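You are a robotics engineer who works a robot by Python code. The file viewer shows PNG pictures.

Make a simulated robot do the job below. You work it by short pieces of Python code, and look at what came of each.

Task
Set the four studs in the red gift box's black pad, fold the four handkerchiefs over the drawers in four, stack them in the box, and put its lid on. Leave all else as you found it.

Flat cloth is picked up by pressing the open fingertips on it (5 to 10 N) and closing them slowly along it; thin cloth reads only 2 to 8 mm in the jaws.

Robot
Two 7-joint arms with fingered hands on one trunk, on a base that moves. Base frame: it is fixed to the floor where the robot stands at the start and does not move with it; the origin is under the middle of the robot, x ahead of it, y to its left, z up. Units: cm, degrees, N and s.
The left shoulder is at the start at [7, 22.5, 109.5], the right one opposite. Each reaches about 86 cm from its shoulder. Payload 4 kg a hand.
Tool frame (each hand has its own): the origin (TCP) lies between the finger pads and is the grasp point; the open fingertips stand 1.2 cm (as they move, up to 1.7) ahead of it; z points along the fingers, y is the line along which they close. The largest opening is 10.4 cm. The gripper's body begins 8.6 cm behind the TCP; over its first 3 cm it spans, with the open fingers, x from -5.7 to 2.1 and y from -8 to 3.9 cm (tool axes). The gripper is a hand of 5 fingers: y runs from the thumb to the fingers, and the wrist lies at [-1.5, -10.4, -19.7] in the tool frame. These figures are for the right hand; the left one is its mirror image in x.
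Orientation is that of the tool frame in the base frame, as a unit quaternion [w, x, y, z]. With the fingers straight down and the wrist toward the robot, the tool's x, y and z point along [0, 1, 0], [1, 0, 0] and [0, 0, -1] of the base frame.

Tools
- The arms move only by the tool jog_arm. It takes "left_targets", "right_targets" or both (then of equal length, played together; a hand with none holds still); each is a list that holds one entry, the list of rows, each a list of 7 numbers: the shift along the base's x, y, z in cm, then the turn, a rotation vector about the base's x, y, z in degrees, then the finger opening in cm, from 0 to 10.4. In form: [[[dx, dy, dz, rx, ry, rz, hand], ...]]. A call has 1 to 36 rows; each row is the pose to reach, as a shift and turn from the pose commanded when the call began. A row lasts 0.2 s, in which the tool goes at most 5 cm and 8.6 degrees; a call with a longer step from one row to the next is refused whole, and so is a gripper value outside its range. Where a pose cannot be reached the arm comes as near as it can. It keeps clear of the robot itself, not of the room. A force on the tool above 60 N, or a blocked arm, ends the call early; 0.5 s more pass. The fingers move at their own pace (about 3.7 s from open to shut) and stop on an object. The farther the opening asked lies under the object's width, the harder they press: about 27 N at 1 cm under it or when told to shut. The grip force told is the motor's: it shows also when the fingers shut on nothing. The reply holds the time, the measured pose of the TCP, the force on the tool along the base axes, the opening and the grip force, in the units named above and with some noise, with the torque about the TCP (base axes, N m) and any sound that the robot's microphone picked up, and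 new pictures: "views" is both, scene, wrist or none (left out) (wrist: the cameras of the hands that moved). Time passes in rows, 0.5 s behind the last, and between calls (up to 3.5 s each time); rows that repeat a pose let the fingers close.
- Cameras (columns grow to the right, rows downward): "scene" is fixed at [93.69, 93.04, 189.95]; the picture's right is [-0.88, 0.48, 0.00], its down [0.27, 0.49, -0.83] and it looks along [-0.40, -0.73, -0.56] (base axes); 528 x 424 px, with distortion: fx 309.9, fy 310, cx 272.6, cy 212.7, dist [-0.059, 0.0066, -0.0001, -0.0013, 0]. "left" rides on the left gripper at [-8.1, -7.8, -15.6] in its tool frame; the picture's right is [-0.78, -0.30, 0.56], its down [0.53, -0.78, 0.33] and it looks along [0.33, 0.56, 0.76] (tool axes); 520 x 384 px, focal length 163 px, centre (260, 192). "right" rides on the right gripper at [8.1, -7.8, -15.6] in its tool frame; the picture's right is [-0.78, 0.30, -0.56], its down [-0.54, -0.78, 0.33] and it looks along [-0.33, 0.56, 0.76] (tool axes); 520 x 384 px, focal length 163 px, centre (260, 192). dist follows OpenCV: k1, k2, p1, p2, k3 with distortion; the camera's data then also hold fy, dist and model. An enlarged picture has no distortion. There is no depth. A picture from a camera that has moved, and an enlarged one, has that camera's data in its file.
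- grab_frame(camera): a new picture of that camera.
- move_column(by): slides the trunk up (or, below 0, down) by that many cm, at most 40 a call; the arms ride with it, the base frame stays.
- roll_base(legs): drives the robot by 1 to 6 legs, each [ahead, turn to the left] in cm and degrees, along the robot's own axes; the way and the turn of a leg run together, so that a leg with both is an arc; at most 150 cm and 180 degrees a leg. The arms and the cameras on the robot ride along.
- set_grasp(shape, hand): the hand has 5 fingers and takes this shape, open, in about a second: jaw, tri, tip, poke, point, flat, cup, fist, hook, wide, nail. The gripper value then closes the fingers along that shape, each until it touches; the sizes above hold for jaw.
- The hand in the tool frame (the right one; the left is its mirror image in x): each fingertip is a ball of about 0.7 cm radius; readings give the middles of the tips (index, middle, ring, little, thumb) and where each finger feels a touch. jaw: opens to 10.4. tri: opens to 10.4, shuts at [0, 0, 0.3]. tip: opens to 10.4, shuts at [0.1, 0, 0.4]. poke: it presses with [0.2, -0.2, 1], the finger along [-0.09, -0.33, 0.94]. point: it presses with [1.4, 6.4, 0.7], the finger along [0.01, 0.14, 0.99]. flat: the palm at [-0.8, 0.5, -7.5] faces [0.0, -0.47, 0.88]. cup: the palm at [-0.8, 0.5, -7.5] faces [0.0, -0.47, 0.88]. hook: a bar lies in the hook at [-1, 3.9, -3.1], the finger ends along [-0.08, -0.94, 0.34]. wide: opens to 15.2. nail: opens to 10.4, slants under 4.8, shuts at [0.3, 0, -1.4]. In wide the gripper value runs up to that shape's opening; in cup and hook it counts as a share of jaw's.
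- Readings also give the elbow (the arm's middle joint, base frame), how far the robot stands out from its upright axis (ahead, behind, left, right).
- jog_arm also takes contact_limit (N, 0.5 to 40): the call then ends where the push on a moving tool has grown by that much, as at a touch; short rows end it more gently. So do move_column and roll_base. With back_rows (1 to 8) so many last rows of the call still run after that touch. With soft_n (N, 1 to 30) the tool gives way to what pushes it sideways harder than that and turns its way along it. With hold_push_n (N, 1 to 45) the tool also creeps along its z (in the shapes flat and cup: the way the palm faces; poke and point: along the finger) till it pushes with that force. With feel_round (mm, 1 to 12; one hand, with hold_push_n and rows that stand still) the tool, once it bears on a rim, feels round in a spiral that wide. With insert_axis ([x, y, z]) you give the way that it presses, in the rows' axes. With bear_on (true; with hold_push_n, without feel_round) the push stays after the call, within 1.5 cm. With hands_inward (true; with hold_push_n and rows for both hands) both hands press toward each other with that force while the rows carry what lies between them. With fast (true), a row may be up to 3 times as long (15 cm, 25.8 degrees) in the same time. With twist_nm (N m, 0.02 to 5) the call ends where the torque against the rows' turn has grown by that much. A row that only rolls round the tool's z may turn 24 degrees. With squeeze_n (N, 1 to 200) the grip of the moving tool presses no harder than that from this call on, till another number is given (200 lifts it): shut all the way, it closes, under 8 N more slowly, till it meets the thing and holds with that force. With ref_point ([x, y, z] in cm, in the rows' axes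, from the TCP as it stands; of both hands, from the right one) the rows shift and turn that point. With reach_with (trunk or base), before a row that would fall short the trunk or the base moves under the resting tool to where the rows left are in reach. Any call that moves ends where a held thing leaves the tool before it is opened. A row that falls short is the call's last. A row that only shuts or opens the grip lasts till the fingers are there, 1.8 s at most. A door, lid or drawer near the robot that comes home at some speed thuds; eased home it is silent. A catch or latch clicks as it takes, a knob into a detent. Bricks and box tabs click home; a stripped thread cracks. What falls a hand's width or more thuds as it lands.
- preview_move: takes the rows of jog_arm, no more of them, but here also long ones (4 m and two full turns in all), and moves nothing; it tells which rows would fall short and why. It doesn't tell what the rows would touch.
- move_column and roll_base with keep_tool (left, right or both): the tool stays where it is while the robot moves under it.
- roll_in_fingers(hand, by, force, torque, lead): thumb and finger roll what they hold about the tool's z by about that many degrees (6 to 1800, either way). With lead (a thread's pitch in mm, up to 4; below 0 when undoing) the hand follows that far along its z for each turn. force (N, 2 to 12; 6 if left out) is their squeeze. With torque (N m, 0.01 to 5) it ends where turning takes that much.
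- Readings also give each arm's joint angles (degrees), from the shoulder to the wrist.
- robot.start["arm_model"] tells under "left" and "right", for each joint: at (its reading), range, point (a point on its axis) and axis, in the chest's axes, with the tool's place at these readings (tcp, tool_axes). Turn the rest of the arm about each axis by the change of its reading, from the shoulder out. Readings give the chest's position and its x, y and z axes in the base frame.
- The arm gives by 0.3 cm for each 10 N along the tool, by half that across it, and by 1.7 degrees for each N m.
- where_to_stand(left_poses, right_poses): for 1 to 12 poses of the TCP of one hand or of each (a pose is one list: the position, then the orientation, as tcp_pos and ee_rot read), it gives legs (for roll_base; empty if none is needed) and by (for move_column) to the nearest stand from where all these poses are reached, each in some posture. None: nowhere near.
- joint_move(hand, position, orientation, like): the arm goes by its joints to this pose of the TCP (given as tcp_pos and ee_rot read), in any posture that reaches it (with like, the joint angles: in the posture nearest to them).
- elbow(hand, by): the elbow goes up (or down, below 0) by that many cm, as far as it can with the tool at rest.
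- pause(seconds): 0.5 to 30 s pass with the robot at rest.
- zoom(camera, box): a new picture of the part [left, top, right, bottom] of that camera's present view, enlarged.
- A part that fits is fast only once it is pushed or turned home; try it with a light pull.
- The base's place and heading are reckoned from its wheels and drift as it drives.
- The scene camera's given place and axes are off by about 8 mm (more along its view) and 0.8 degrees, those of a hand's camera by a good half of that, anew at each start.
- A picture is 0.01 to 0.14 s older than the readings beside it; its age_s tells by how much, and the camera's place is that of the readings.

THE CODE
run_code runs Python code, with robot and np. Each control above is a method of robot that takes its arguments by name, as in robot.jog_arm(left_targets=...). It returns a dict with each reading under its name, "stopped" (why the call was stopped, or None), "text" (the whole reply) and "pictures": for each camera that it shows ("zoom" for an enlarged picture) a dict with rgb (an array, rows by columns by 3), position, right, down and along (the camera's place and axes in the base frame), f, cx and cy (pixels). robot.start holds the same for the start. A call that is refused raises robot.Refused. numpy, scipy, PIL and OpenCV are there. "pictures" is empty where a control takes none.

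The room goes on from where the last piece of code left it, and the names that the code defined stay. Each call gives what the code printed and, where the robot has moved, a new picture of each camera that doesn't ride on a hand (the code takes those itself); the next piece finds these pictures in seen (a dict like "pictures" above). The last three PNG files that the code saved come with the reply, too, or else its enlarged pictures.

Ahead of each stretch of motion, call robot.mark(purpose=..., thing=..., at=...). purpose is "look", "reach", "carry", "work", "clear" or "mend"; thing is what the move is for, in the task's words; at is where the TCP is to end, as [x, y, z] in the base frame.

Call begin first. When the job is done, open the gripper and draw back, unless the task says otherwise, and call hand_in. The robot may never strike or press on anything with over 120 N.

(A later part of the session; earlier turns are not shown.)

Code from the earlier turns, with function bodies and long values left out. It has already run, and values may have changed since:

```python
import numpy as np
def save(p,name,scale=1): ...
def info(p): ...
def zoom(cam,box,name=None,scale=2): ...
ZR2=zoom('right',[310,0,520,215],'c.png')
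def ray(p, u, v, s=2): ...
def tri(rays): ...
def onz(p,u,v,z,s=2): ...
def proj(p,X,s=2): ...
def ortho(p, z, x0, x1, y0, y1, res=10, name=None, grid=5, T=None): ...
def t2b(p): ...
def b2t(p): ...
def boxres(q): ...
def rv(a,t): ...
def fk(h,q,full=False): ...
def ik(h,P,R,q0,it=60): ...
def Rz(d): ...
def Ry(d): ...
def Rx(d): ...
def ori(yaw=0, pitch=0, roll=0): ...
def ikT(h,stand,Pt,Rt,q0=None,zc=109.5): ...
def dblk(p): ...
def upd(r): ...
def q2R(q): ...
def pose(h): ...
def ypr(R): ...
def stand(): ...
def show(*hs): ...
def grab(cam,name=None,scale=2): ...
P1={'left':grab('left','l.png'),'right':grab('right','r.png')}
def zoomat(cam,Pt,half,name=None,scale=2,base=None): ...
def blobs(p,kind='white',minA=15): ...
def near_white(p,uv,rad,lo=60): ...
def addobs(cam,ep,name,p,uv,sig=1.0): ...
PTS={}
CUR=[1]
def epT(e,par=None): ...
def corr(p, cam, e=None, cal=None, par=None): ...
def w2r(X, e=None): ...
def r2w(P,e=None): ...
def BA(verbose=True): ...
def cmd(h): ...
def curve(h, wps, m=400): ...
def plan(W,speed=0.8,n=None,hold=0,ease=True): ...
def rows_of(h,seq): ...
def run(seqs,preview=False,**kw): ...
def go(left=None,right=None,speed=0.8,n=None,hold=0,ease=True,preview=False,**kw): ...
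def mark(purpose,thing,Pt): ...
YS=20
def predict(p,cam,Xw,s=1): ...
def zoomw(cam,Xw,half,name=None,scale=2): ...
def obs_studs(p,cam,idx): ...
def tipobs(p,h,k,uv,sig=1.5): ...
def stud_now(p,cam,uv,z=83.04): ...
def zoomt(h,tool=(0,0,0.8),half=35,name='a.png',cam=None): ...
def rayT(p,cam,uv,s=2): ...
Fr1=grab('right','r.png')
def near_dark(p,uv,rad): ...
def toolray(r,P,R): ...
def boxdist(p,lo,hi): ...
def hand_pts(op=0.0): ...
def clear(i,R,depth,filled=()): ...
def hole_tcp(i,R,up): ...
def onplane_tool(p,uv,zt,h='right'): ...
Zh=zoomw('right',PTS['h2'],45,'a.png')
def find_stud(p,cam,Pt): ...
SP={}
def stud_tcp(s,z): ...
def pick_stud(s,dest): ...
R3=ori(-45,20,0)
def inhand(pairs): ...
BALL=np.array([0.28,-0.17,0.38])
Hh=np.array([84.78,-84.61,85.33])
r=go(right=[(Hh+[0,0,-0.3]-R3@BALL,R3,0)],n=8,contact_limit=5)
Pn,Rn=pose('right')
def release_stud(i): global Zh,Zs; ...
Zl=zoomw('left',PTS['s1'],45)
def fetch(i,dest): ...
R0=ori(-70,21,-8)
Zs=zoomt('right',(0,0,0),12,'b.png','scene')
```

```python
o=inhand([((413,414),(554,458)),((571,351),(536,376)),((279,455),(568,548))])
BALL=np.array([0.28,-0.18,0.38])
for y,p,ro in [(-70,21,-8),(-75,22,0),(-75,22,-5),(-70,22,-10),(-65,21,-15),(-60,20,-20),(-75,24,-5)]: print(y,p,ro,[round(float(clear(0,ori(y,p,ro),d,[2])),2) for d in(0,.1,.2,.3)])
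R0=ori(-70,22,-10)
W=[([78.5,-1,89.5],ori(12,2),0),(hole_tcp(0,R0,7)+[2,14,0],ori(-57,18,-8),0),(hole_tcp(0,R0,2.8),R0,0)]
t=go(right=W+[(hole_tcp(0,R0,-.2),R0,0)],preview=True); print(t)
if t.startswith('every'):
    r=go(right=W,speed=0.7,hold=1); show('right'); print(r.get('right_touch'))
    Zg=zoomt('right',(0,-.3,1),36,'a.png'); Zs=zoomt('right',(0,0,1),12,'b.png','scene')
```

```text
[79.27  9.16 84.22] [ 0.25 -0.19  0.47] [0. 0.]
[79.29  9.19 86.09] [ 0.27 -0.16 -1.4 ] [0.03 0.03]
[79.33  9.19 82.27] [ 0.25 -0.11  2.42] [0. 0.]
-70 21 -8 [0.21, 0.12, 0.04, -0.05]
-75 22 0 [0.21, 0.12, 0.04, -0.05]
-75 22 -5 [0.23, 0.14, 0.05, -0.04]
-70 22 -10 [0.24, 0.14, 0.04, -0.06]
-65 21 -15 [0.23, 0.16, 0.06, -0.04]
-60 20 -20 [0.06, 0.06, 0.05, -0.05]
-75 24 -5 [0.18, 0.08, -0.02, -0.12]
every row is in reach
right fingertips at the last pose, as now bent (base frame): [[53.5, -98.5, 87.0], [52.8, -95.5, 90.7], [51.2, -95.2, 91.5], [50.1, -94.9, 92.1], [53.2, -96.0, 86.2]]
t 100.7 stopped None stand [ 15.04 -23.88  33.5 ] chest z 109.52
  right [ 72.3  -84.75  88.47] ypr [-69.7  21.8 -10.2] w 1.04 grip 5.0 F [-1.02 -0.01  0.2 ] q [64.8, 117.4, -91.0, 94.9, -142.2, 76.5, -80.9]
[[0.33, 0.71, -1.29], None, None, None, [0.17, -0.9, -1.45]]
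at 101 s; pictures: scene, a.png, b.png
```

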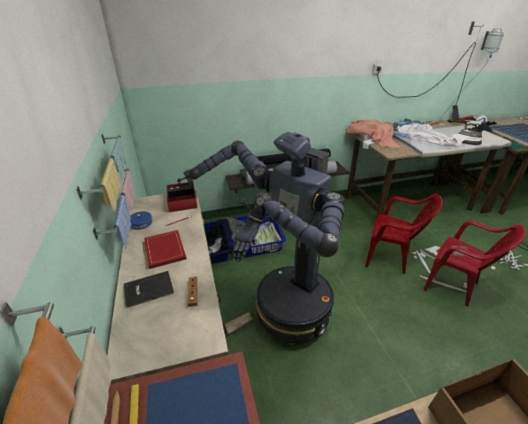

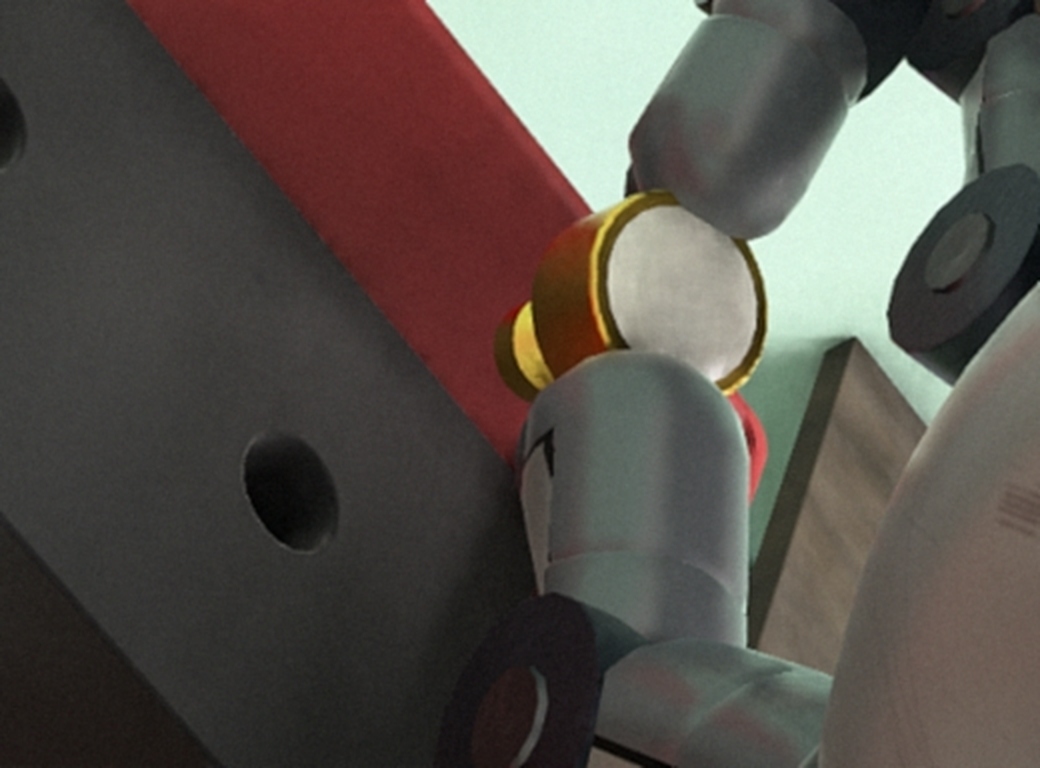

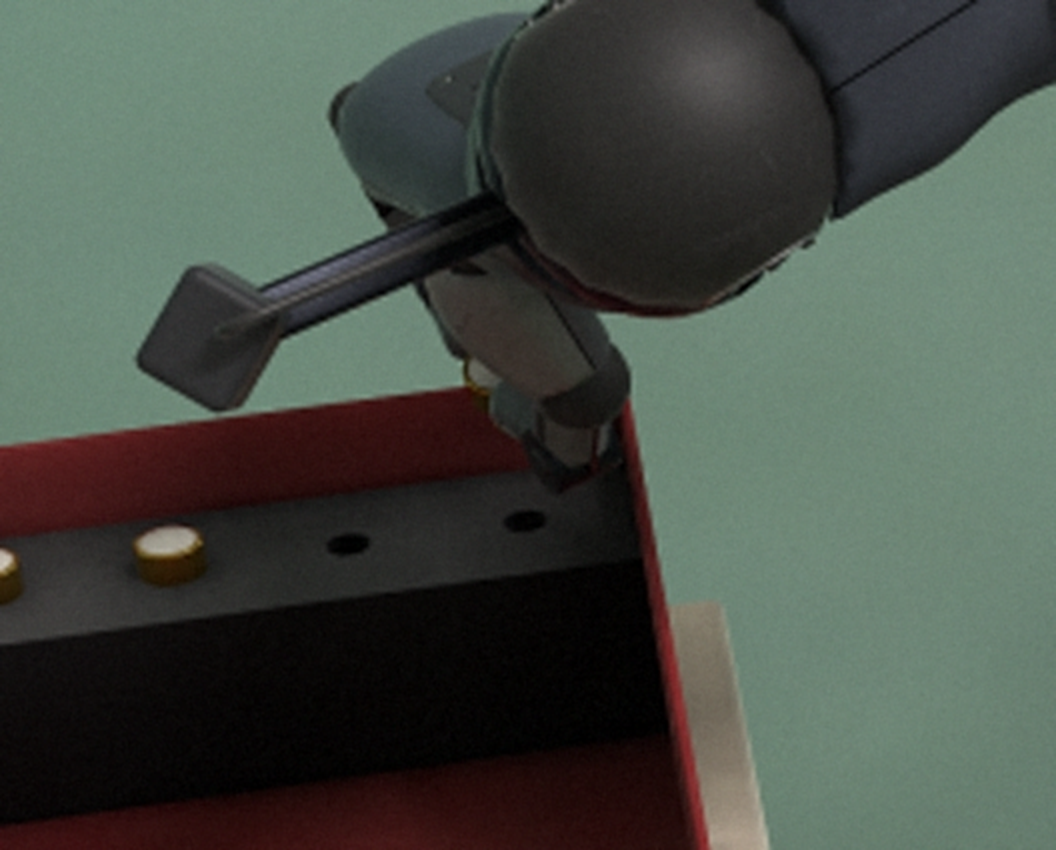

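```python
o=inhand([((291,491),(524,521))])
print(onplane_tool(Zg,(543,351),0.42)); oo,dd=rayT(Zg,'right',(291,491)); Hh=oo+dd*(85.33-oo[2])/dd[2]; print(Hh, w2r(PTS['h0']))
Hh=(Hh+w2r(PTS['h0']))/2; BALL=onplane_tool(Zg,(543,351),0.42)
if np.linalg.norm(Hh-w2r(PTS['h0']))<0.15:
    r=go(right=[(Hh+[0,0,-0.15]-R0@BALL,R0,0)],n=8,contact_limit=5); show('right'); print(r['right_fingertips'],r.get('right_touch'))
    Pn,Rn=pose('right'); print('ball',Pn+Rn@BALL)
    Zg=zoomt('right',(0,0,-0.5),32,'a.png')
```

```text
[ 72.54 -84.45  85.35] [ 0.82 -1.34  2.72] [0.03 0.03]
[ 0.25 -0.21  0.42]
[ 72.56 -84.43  85.33] [ 72.51 -84.57  85.32]
t 102.5 stopped None stand [ 15.04 -23.88  33.5 ] chest z 109.52
  right [ 72.35 -84.69  85.55] ypr [-69.7  21.8 -10.2] w 1.07 grip 5.4 F [-2.17  1.07  0.8 ] q [63.8, 115.1, -95.0, 93.7, -143.3, 74.3, -76.1]
[[0.32, 1.24, -1.35], [-0.85, -0.23, -5.67], [-2.45, -0.49, -6.38], [-3.76, -0.6, -6.97], [0.25, -1.47, -1.55]] [[0.32, 0.71, -1.25], None, None, None, [0.12, -0.94, -1.53]]
ball [ 72.5  -84.6   85.05]
at 103 s; pictures: scene, a.png
```

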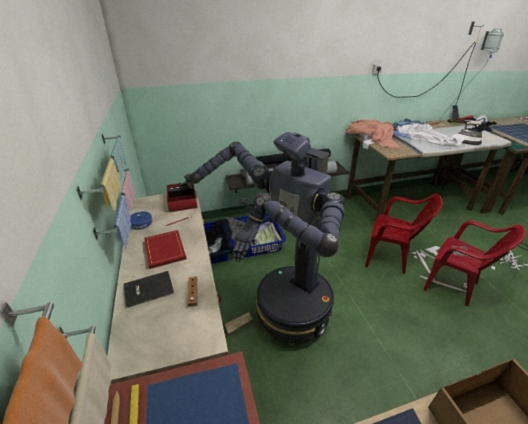

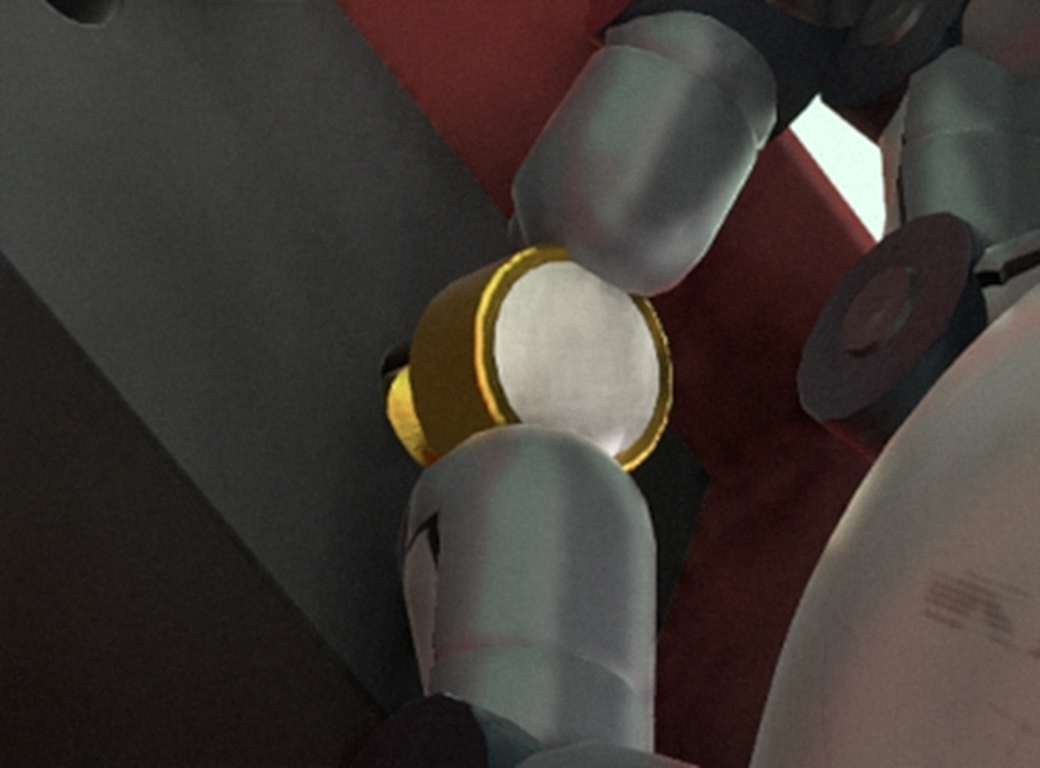

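```python
release_stud(0)
Zl=zoomw('left',PTS['s1'],45); SP[0],a=find_stud(Zl,'left',SP[0]); print(SP[0],a)
print(go(right=[(stud_tcp(SP[0],90)+[0,-40,0],ori(0),2.8),(stud_tcp(SP[0],90)+[0,-10,0],ori(17),2.8),(stud_tcp(SP[0],81.5),ori(YS),2.8)],preview=True))
```

```text
t 104.0 stopped None stand [ 15.04 -23.88  33.5 ] chest z 109.52
  right [ 72.36 -84.66  85.57] ypr [-69.7  21.8 -10.2] w 2.26 grip 0.1 F [-2.07  1.09  1.  ] q [63.8, 115.1, -95.0, 93.7, -143.3, 74.3, -76.1]
None
t 105.4 stopped None stand [ 15.04 -23.88  33.5 ] chest z 109.49
  right [ 72.1  -83.12  91.1 ] ypr [-69.7  21.8 -10.2] w 2.74 grip 0.0 F [ 0.2 -1.9 -0.6] q [64.1, 119.2, -86.0, 98.8, -141.0, 80.8, -83.0]
[79.8  13.16 83.04] 1.0129426312456253
every row is in reach
right fingertips at the last pose, as now bent (base frame): [[82.9, -3.6, 82.7], [80.6, -5.1, 86.1], [80.5, -6.7, 86.9], [80.6, -7.9, 87.6], [78.6, -4.2, 82.9]]
at 105 s; pictures: scene, a.png, b.png
```

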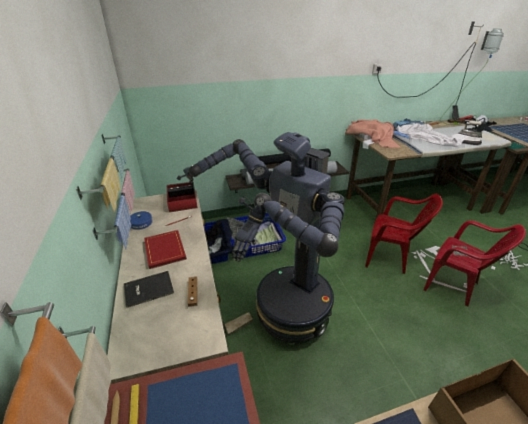

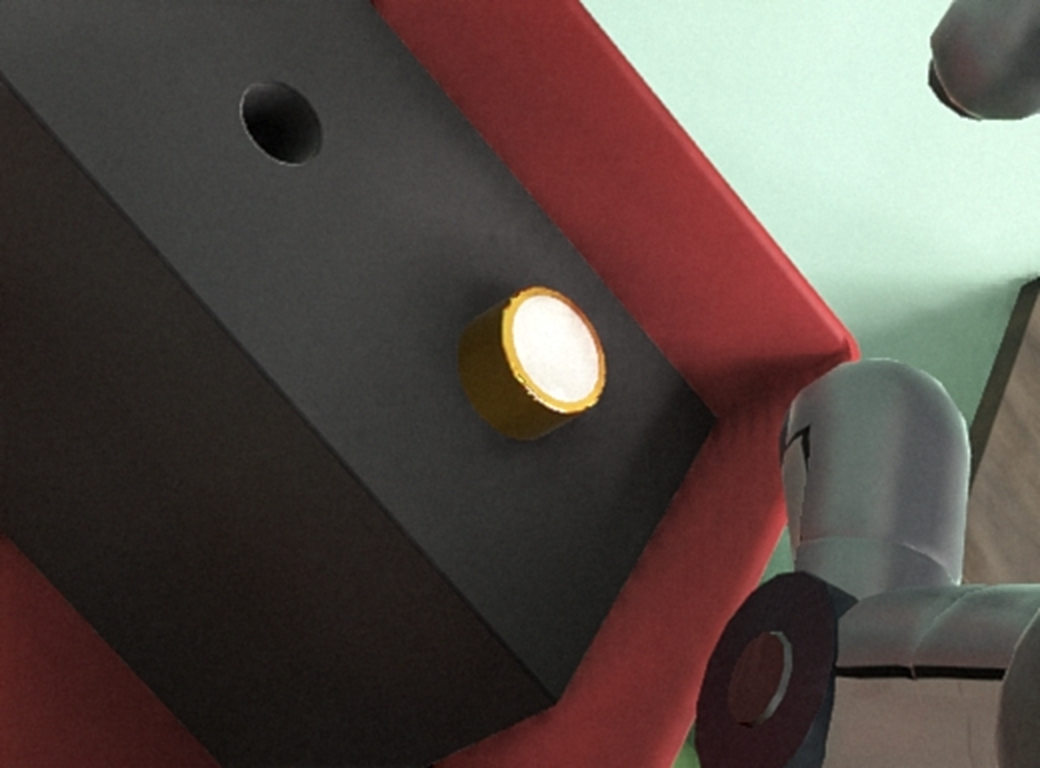

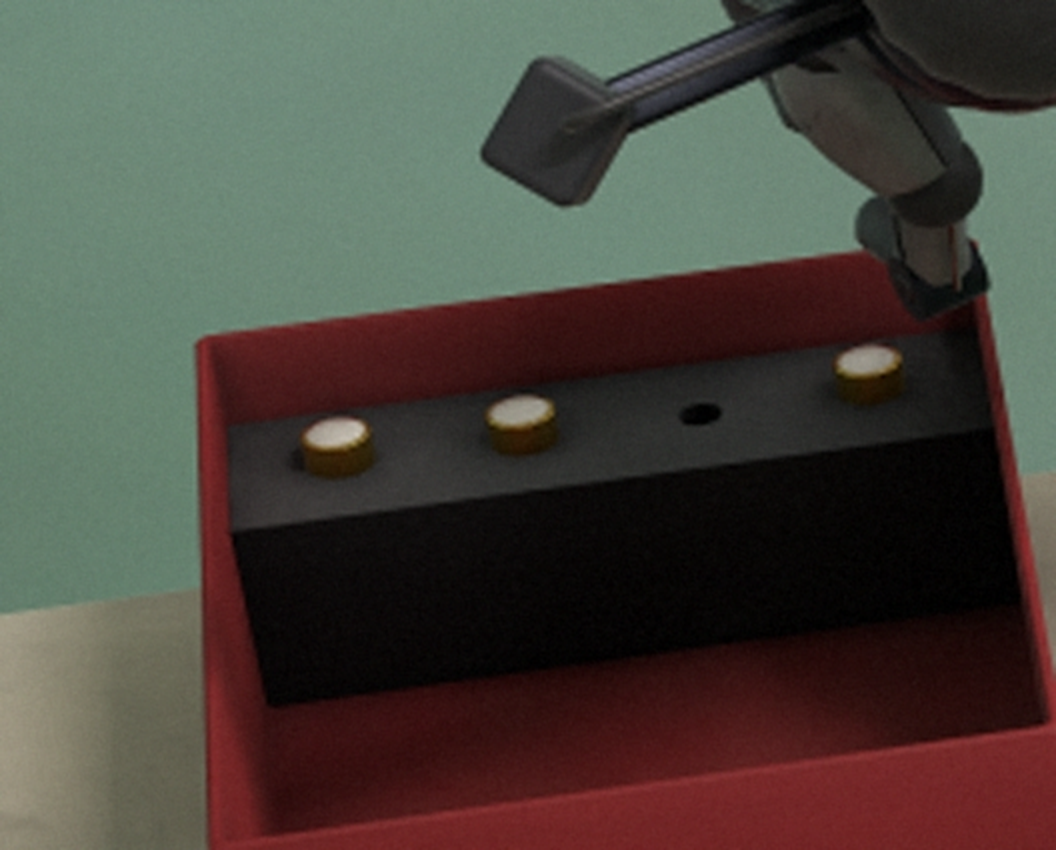

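```python
oo,dd=rayT(Zh,'right',(281,123)); print(oo+dd*(85.33-oo[2])/dd[2], w2r(PTS['h1']))
RI=ori(-33,9,-3)
print([round(float(clear(1,RI,d,[0,2])),2) for d in(0,.2,.4,.5)])
ok=fetch(0,hole_tcp(1,RI,-.4)); print(ok)
if ok:
    W=[([78.8,3,89.5],ori(15,1),0),(hole_tcp(1,RI,7)+[1,14,0],ori(-27,7,-2),0),(hole_tcp(1,RI,2.8),RI,0)]
    t=go(right=W+[(hole_tcp(1,RI,-.4),RI,0)],preview=True); print(t)
    if t.startswith('every'):
        r=go(right=W,speed=0.7,hold=1); show('right'); print(r.get('right_touch'))
Zg=zoomt('right',(0,-.3,1),36,'a.png'); Zs=zoomt('right',(0,0,1),12,'b.png','scene')
```

```text
[ 76.61 -84.44  85.33] [ 76.59 -84.6   85.32]
[0.28, 0.22, 0.19, 0.16]
every row is in reach
right fingertips at the last pose, as now bent (base frame): [[82.9, -3.6, 82.7], [80.6, -5.1, 86.1], [80.5, -6.7, 86.9], [80.6, -7.9, 87.6], [78.6, -4.2, 82.9]]
t 111.1 stopped None stand [ 15.04 -23.88  33.5 ] chest z 109.52
  right [79.95 12.87 83.48] ypr [20.  -0.  -0.2] w 2.74 grip 0.1 F [-0.96 -0.31  0.7 ] q [80.1, 5.6, -81.5, 48.6, -134.4, 69.6, -118.0]
[79.83 13.09 83.04] 0.8641896487020657
t 113.7 stopped None stand [ 15.04 -23.88  33.5 ] chest z 109.52
  right [79.95 12.85 81.52] ypr [20.   0.1 -0.1] w 2.85 grip 0.1 F [-0.59 -0.13  2.6 ] q [78.6, 5.3, -82.4, 47.5, -135.3, 67.6, -117.2]
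[[0.62, 1.75, -0.64], None, None, None, [0.23, -2.17, -0.7]]
t 115.6 stopped None stand [ 15.04 -23.88  33.5 ] chest z 109.52
  right [79.99 12.81 81.54] ypr [20.   0.2 -0. ] w 1.15 grip 5.8 F [-0.02 -1.33  3.  ] q [78.6, 5.3, -82.4, 47.5, -135.3, 67.6, -117.1]
[[0.43, 1.13, -1.35], [-0.86, -0.36, -5.55], [-2.47, -0.74, -6.2], [-3.59, -0.88, -6.85], [0.35, -1.39, -1.54]] [[0.53, 0.99, -1.14], None, None, None, [0.25, -0.92, -1.5]]
t 116.9 stopped None stand [ 15.04 -23.88  33.5 ] chest z 109.52
  right [79.96 12.86 84.62] ypr [20.  -0.  -0.2] w 1.07 grip 5.1 F [-1.31 -0.08 -0.4 ] q [81.3, 6.0, -81.6, 49.3, -133.6, 70.4, -118.0]
[[0.36, 1.16, -1.32], [-0.89, -0.26, -5.65], [-2.51, -0.59, -6.29], [-3.72, -0.64, -6.86], [0.35, -1.39, -1.54]] [[0.36, 0.73, -1.41], None, None, None, [0.35, -0.82, -1.51]]
True
every row is in reach
right fingertips at the last pose, as now bent (base frame): [[58.1, -99.4, 86.7], [55.8, -98.6, 90.9], [54.4, -99.4, 91.5], [53.5, -100.2, 92.2], [56.2, -97.6, 86.5]]
t 123.5 stopped None stand [ 15.04 -23.88  33.5 ] chest z 109.48
  right [ 76.56 -84.89  88.39] ypr [-32.6   8.9  -2.8] w 1.11 grip 5.1 F [-0.19  0.88  0.  ] q [81.4, 124.1, -94.3, 82.7, -113.9, 40.8, -140.6]
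[[0.47, 0.72, -1.3], None, None, None, [0.25, -0.86, -1.54]]
at 123 s; pictures: scene, c.png, a.png, b.png
```

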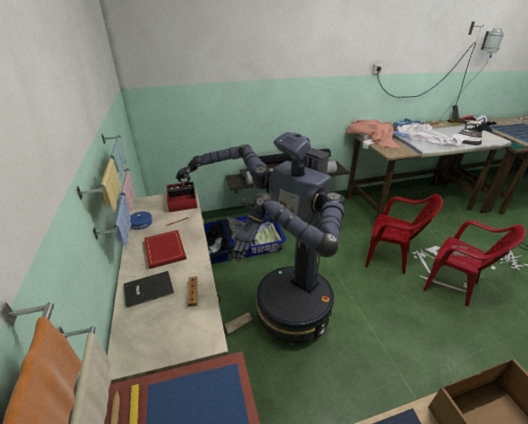

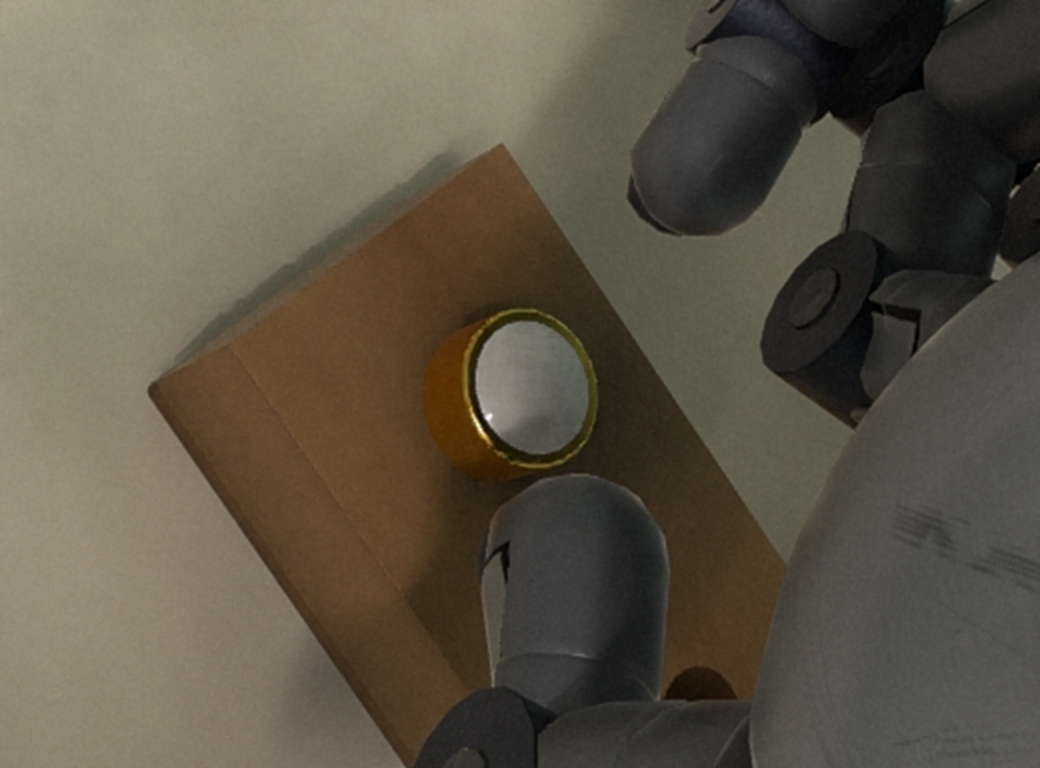

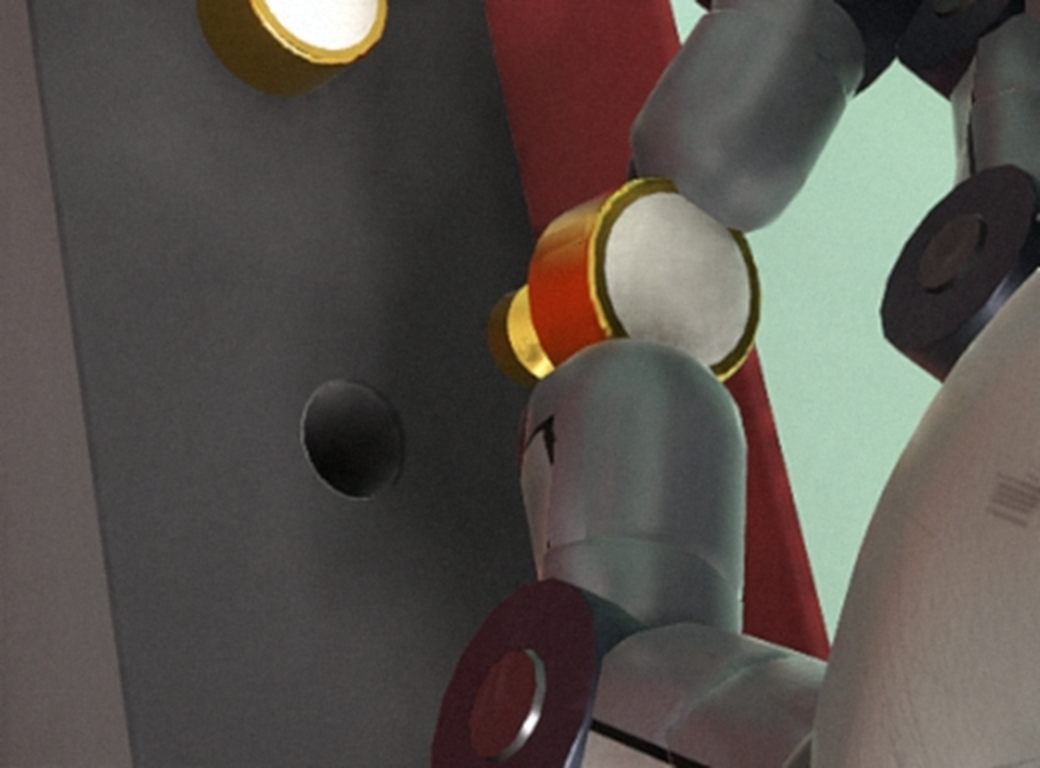

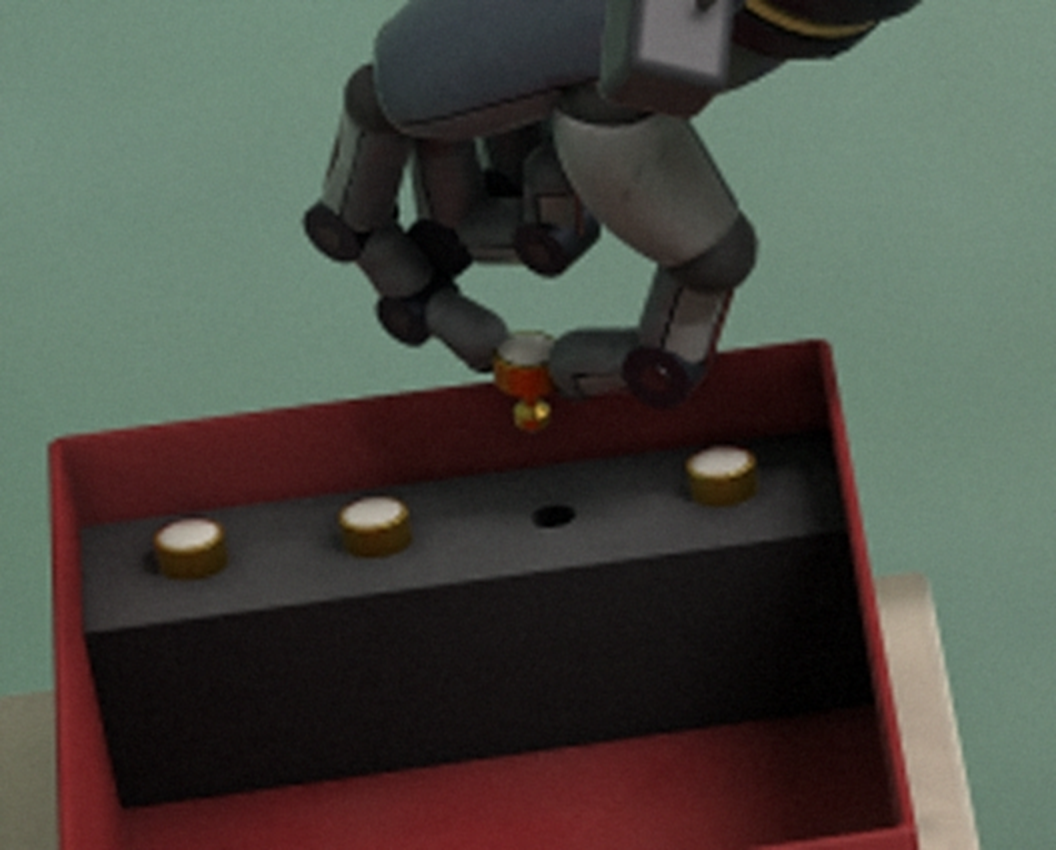

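```python
BALL=onplane_tool(Zg,(536,335),0.42); oo,dd=rayT(Zg,'right',(352,439)); Hh=oo+dd*(85.33-oo[2])/dd[2]; print(BALL,Hh, w2r(PTS['h1']))
if np.linalg.norm(Hh-w2r(PTS['h1']))<0.2:
    r=go(right=[(Hh+[0,0,-0.45]-RI@BALL,RI,0)],n=8,contact_limit=5); show('right'); print(r['right_fingertips'],r.get('right_touch'))
    Pn,Rn=pose('right'); print('ball',Pn+Rn@BALL)
    Zg=zoomt('right',(0,0,-0.5),32,'c.png')
    top=onplane_tool(Zg,(565,355),-1.45)
    if not r['stopped']: release_stud(1)
```

```text
[ 0.35 -0.16  0.42] [ 76.55 -84.55  85.33] [ 76.59 -84.6   85.32]
t 125.5 stopped None stand [ 15.04 -23.88  33.5 ] chest z 109.54
  right [ 76.43 -84.84  85.17] ypr [-32.6   8.9  -3. ] w 1.15 grip 5.2 F [ 0.18 -0.37 -0.4 ] q [83.7, 123.2, -100.4, 82.1, -117.4, 37.1, -136.8]
[[0.3, 1.17, -1.45], [-0.89, -0.26, -5.65], [-2.49, -0.55, -6.4], [-3.72, -0.64, -6.86], [0.35, -1.39, -1.54]] [[0.33, 0.71, -1.24], None, None, None, [0.26, -0.96, -1.49]]
ball [ 76.53 -84.52  84.71]
t 126.9 stopped None stand [ 15.04 -23.88  33.5 ] chest z 109.54
  right [ 76.43 -84.83  85.21] ypr [-32.6   8.9  -3. ] w 2.29 grip 0.1 F [ 0.22 -0.06 -0.3 ] q [83.7, 123.2, -100.4, 82.2, -117.4, 37.1, -136.8]
None
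t 128.2 stopped None stand [ 15.04 -23.88  33.5 ] chest z 109.47
  right [ 76.06 -83.35  90.7 ] ypr [-32.6   8.9  -3. ] w 2.74 grip 0.1 F [-1.13 -0.45 -1.5 ] q [80.4, 126.0, -90.0, 87.3, -114.9, 45.1, -139.0]
at 128 s; pictures: scene, c.png, a.png, b.png
```

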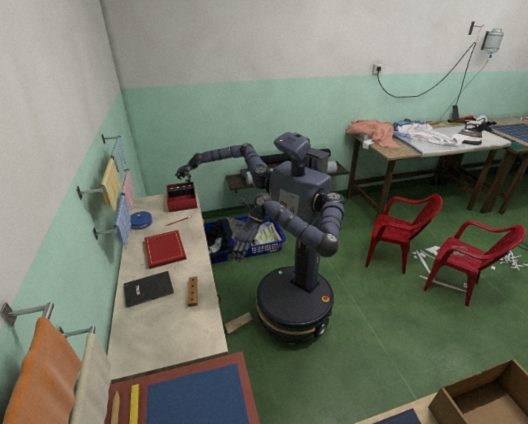

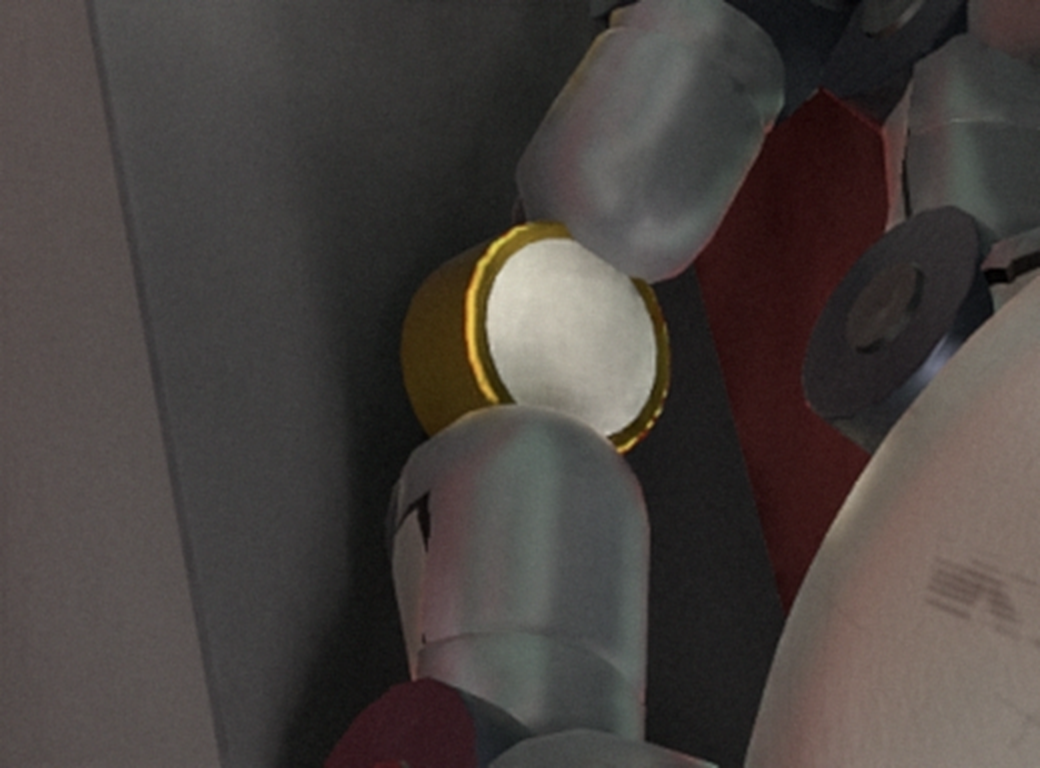

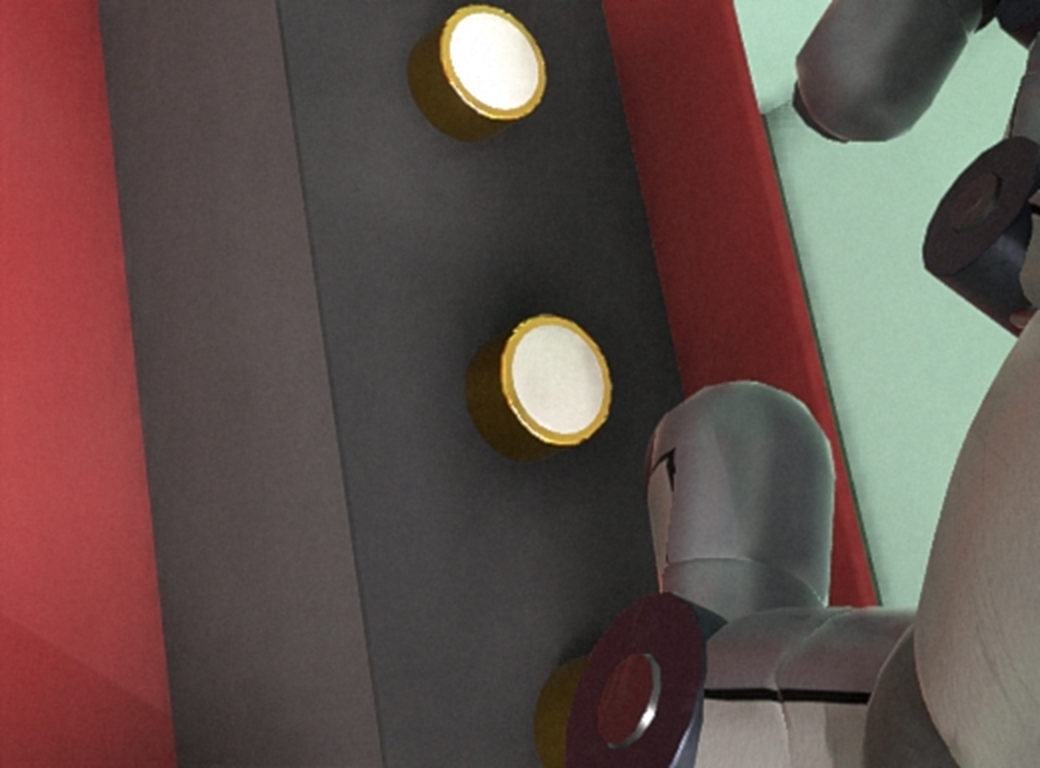

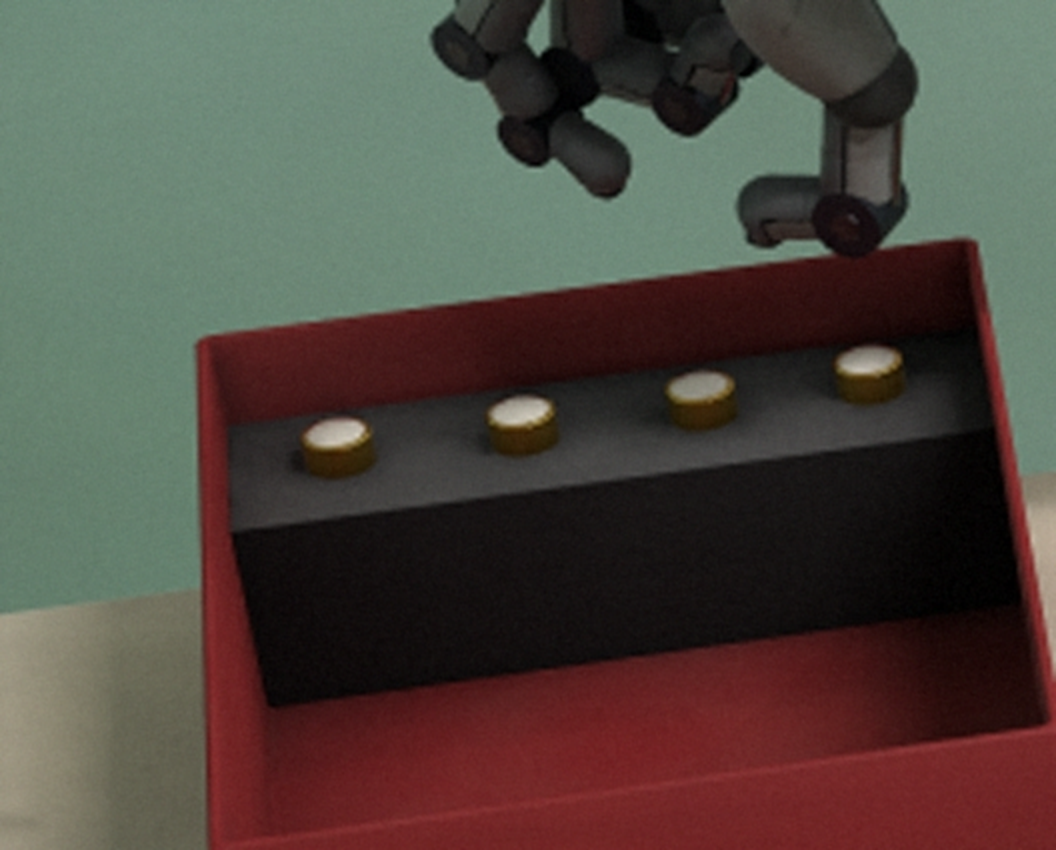

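```python
C1=zoom('scene',[72,150,132,215],'a.png'); C2=zoom('scene',[88,190,148,250],'b.png'); C3=zoom('scene',[95,128,150,183],'c.png')
```

```text
at 128 s; pictures: a.png, b.png, c.png
```

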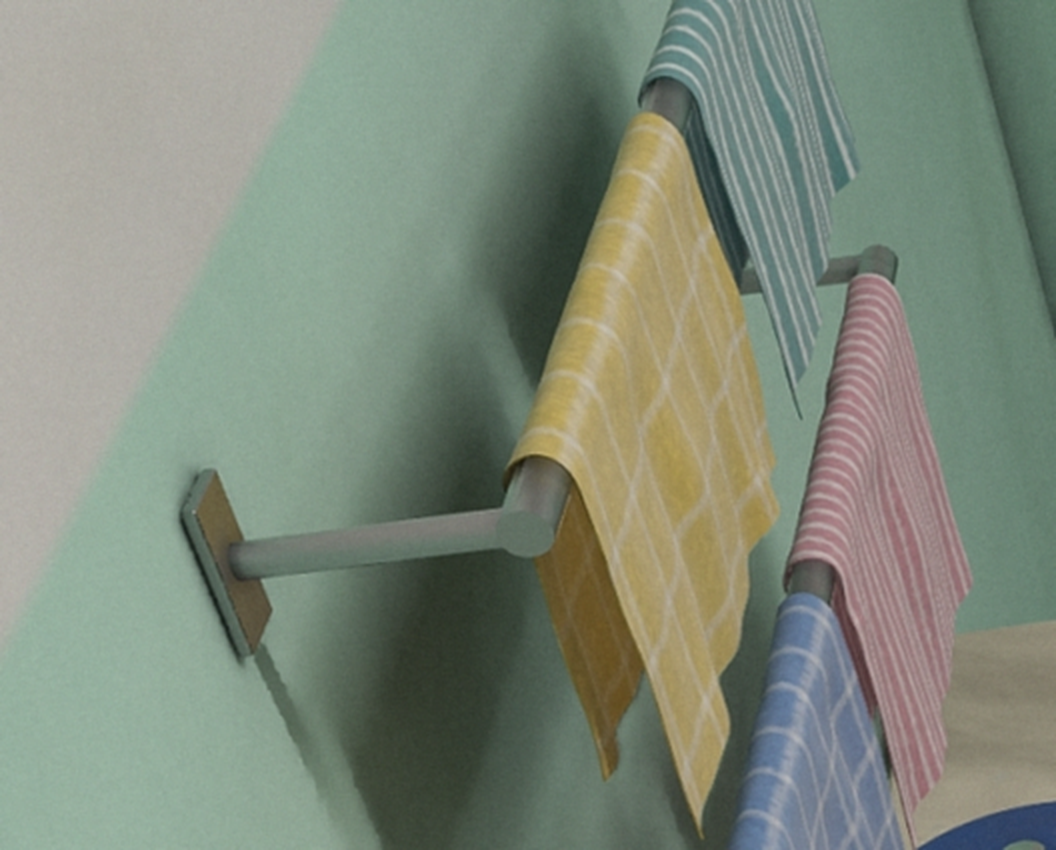

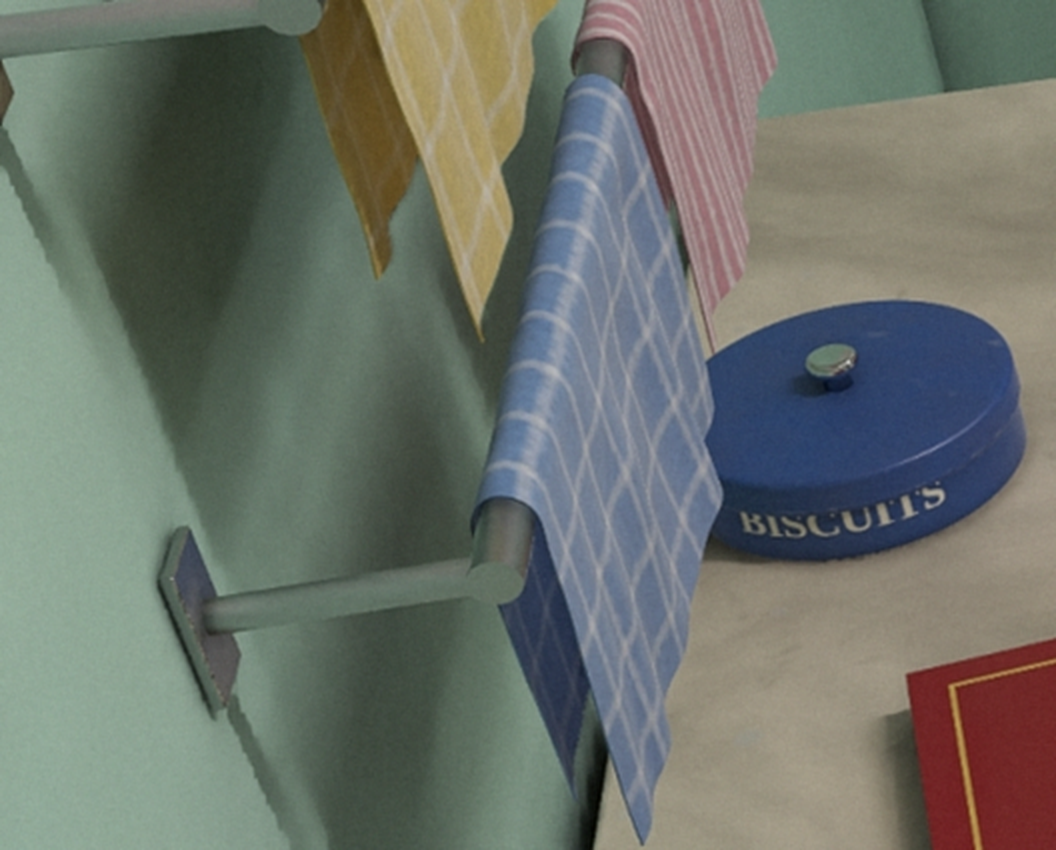

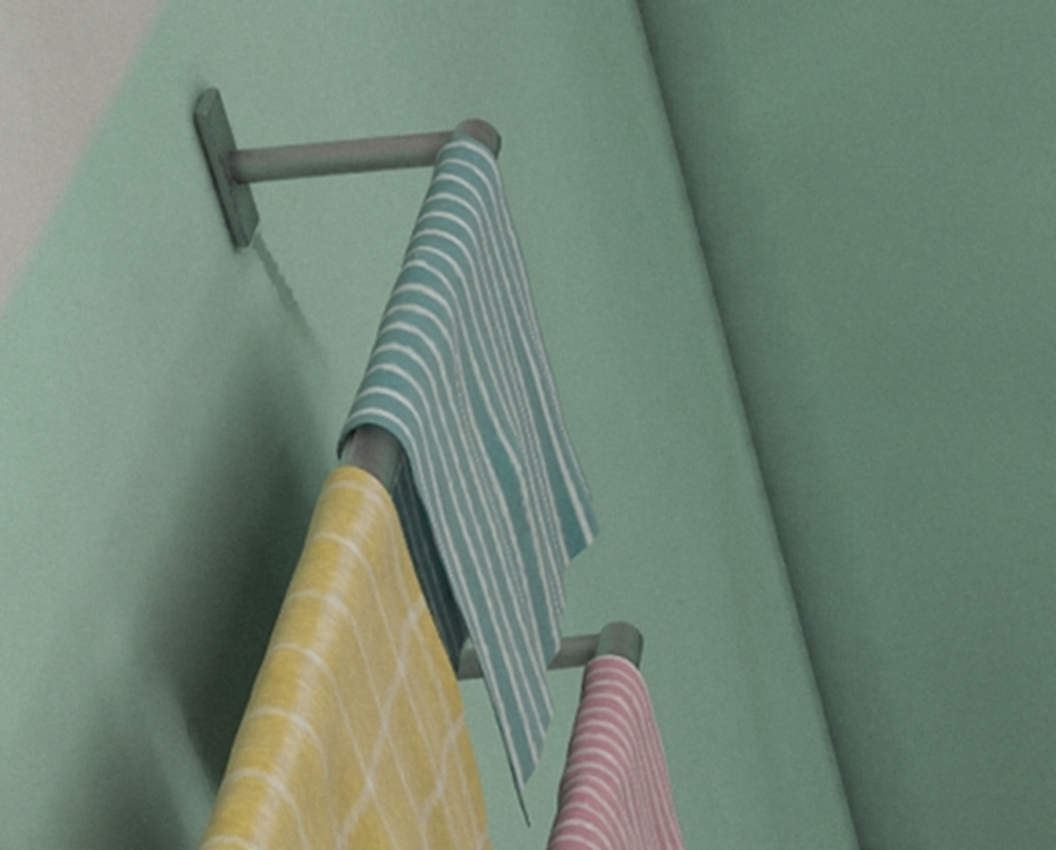

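```python
def rayE(p,cam,uv,e,s=2):
    q=corr(p,cam,e); o,d=ray(q,*uv,s); Re,te=epT(CUR[0]); return b2t(Re.T@(o-te)), b2t(Re.T@d)
def onu(r,u): o,d=r; return o+d*(u-o[0])/d[0]
def onv(r,v): o,d=r; return o+d*(v-o[1])/d[1]
def onzz(r,z): o,d=r; return o+d*(z-o[2])/d[2]
sc=lambda p,uv: rayE(p,'scene',uv,0)
print('low bar L end',tri([sc(C2,(495,581)),rayE(ZR2,'right',(495,88),0),rayE(P1['right'],'right',(785,155),1)]))
print('low bar R end',tri([sc(C1,(878,263)),rayE(ZR2,'right',(873,711),0),rayE(Fr1,'right',(858,28),1)]))
print('blue FL',tri([sc(C2,(643,845)),rayE(ZR2,'right',(351,284),0),rayE(P1['right'],'right',(675,258),1)]))
print('blue FR',tri([sc(C2,(714,420)),rayE(ZR2,'right',(512,518),0)]))
print('pink FL',tri([sc(C2,(713,350)),rayE(ZR2,'right',(537,540),0)]))
print('pink FR',tri([sc(C2,(777,62)),rayE(ZR2,'right',(657,725),0),rayE(Fr1,'right',(631,167),1)]))
print('yel FL',tri([sc(C2,(483,342)),rayE(P1['right'],'right',(902,104),1)]))
print('yel FR',tri([sc(C1,(775,462)),rayE(ZR2,'right',(836,354),0)]))
print('teal FL',tri([sc(C3,(528,826)),rayE(ZR2,'right',(859,408),0)]))
print('teal FR',tri([sc(C3,(600,533)),rayE(ZR2,'right',(1000,665),0)]))
print('blue topL',tri([sc(C2,(505,497)),rayE(ZR2,'right',(535,114),0)]))
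```

```text
low bar L end (array([106.35,  -8.77, 109.9 ]), array([0.15, 0.1 , 0.13]))
low bar R end (array([105.9 , -70.17, 110.01]), array([0.06, 0.11, 0.07]))
blue FL (array([105.56, -11.33,  97.15]), array([0.2 , 0.07, 0.13]))
blue FR (array([105.26, -37.04,  96.64]), array([0.23, 0.23]))
pink FL (array([105.32, -40.37,  97.38]), array([0.02, 0.02]))
pink FR (array([105.09, -65.9 ,  96.26]), array([0.69, 0.29, 0.49]))
yel FL (array([105.1 , -11.24, 116.79]), array([0.14, 0.14]))
yel FR (array([105.25, -36.99, 117.06]), array([0.02, 0.02]))
teal FL (array([104.82, -41.17, 116.8 ]), array([0.07, 0.07]))
teal FR (array([104.49, -66.01, 116.7 ]), array([0.46, 0.46]))
blue topL (array([106.09, -11.73, 110.86]), array([0.1, 0.1]))
at 128 s; pictures: none, as the robot has not moved
```

```python
print('up bar L',onv(sc(C1,(525,531)),-8.77),onu(sc(C1,(525,531)),106.35),'plate',onv(sc(C1,(238,561)),-9.8),onv(sc(C2,(210,615)),-9.8))
print('up bar R',onv(sc(C3,(477,138)),-70.1))
print('bar dia',np.linalg.norm(onv(sc(C1,(497,531)),-8.77)-onv(sc(C1,(554,531)),-8.77)))
for n,p,v,pts in [('yel',C1,-11.4,[(609,779),(703,838),(535,456),(505,480),(573,480)]),('blue',C2,-11.4,[(578,803),(643,845),(505,497),(472,520),(538,520)]),('teal',C3,-40.8,[(458,682),(528,826),(372,425),(338,452),(404,445)]),('pink',C1,-40.5,[(880,745),(913,850),(815,560)])]:
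    print(n,[onv(sc(p,q),v) for q in pts])
print('yel right top',onzz(sc(C1,(652,113)),131.0),'blue right top',onzz(sc(C2,(592,75)),111.0),'teal',onzz(sc(C3,(466,138)),131),'pink',onzz(sc(C3,(612,656)),111))
```

```text
up bar L [106.36  -8.77 129.67] [106.35  -8.74 129.69] plate [114.43  -9.8  129.41] [114.43  -9.8  109.47]
up bar R [105.8  -70.1  130.06]
bar dia 1.5229783696853012
yel [array([107.22, -11.4 , 119.22]), array([105.14, -11.4 , 116.52]), array([106.12, -11.4 , 130.83]), array([107.15, -11.4 , 130.16]), array([105.32, -11.4 , 129.86])]
blue [array([106.97, -11.4 ,  98.99]), array([105.55, -11.4 ,  96.86]), array([106.01, -11.4 , 110.96]), array([107.12, -11.4 , 110.32]), array([105.34, -11.4 , 109.94])]
teal [array([105.51, -40.8 , 122.22]), array([104.77, -40.8 , 116.9 ]), array([105.69, -40.8 , 131.04]), array([106.86, -40.8 , 130.29]), array([104.97, -40.8 , 130.29])]
pink [array([105.43, -40.5 , 102.21]), array([105.41, -40.5 ,  97.06]), array([105.7, -40.5, 110.9])]
yel right top [105.84 -37.62 131.  ] blue right top [105.89 -37.71 111.  ] teal [105.65 -67.34 131.  ] pink [105.65 -66.77 111.  ]
at 128 s; pictures: none, as the robot has not moved
```

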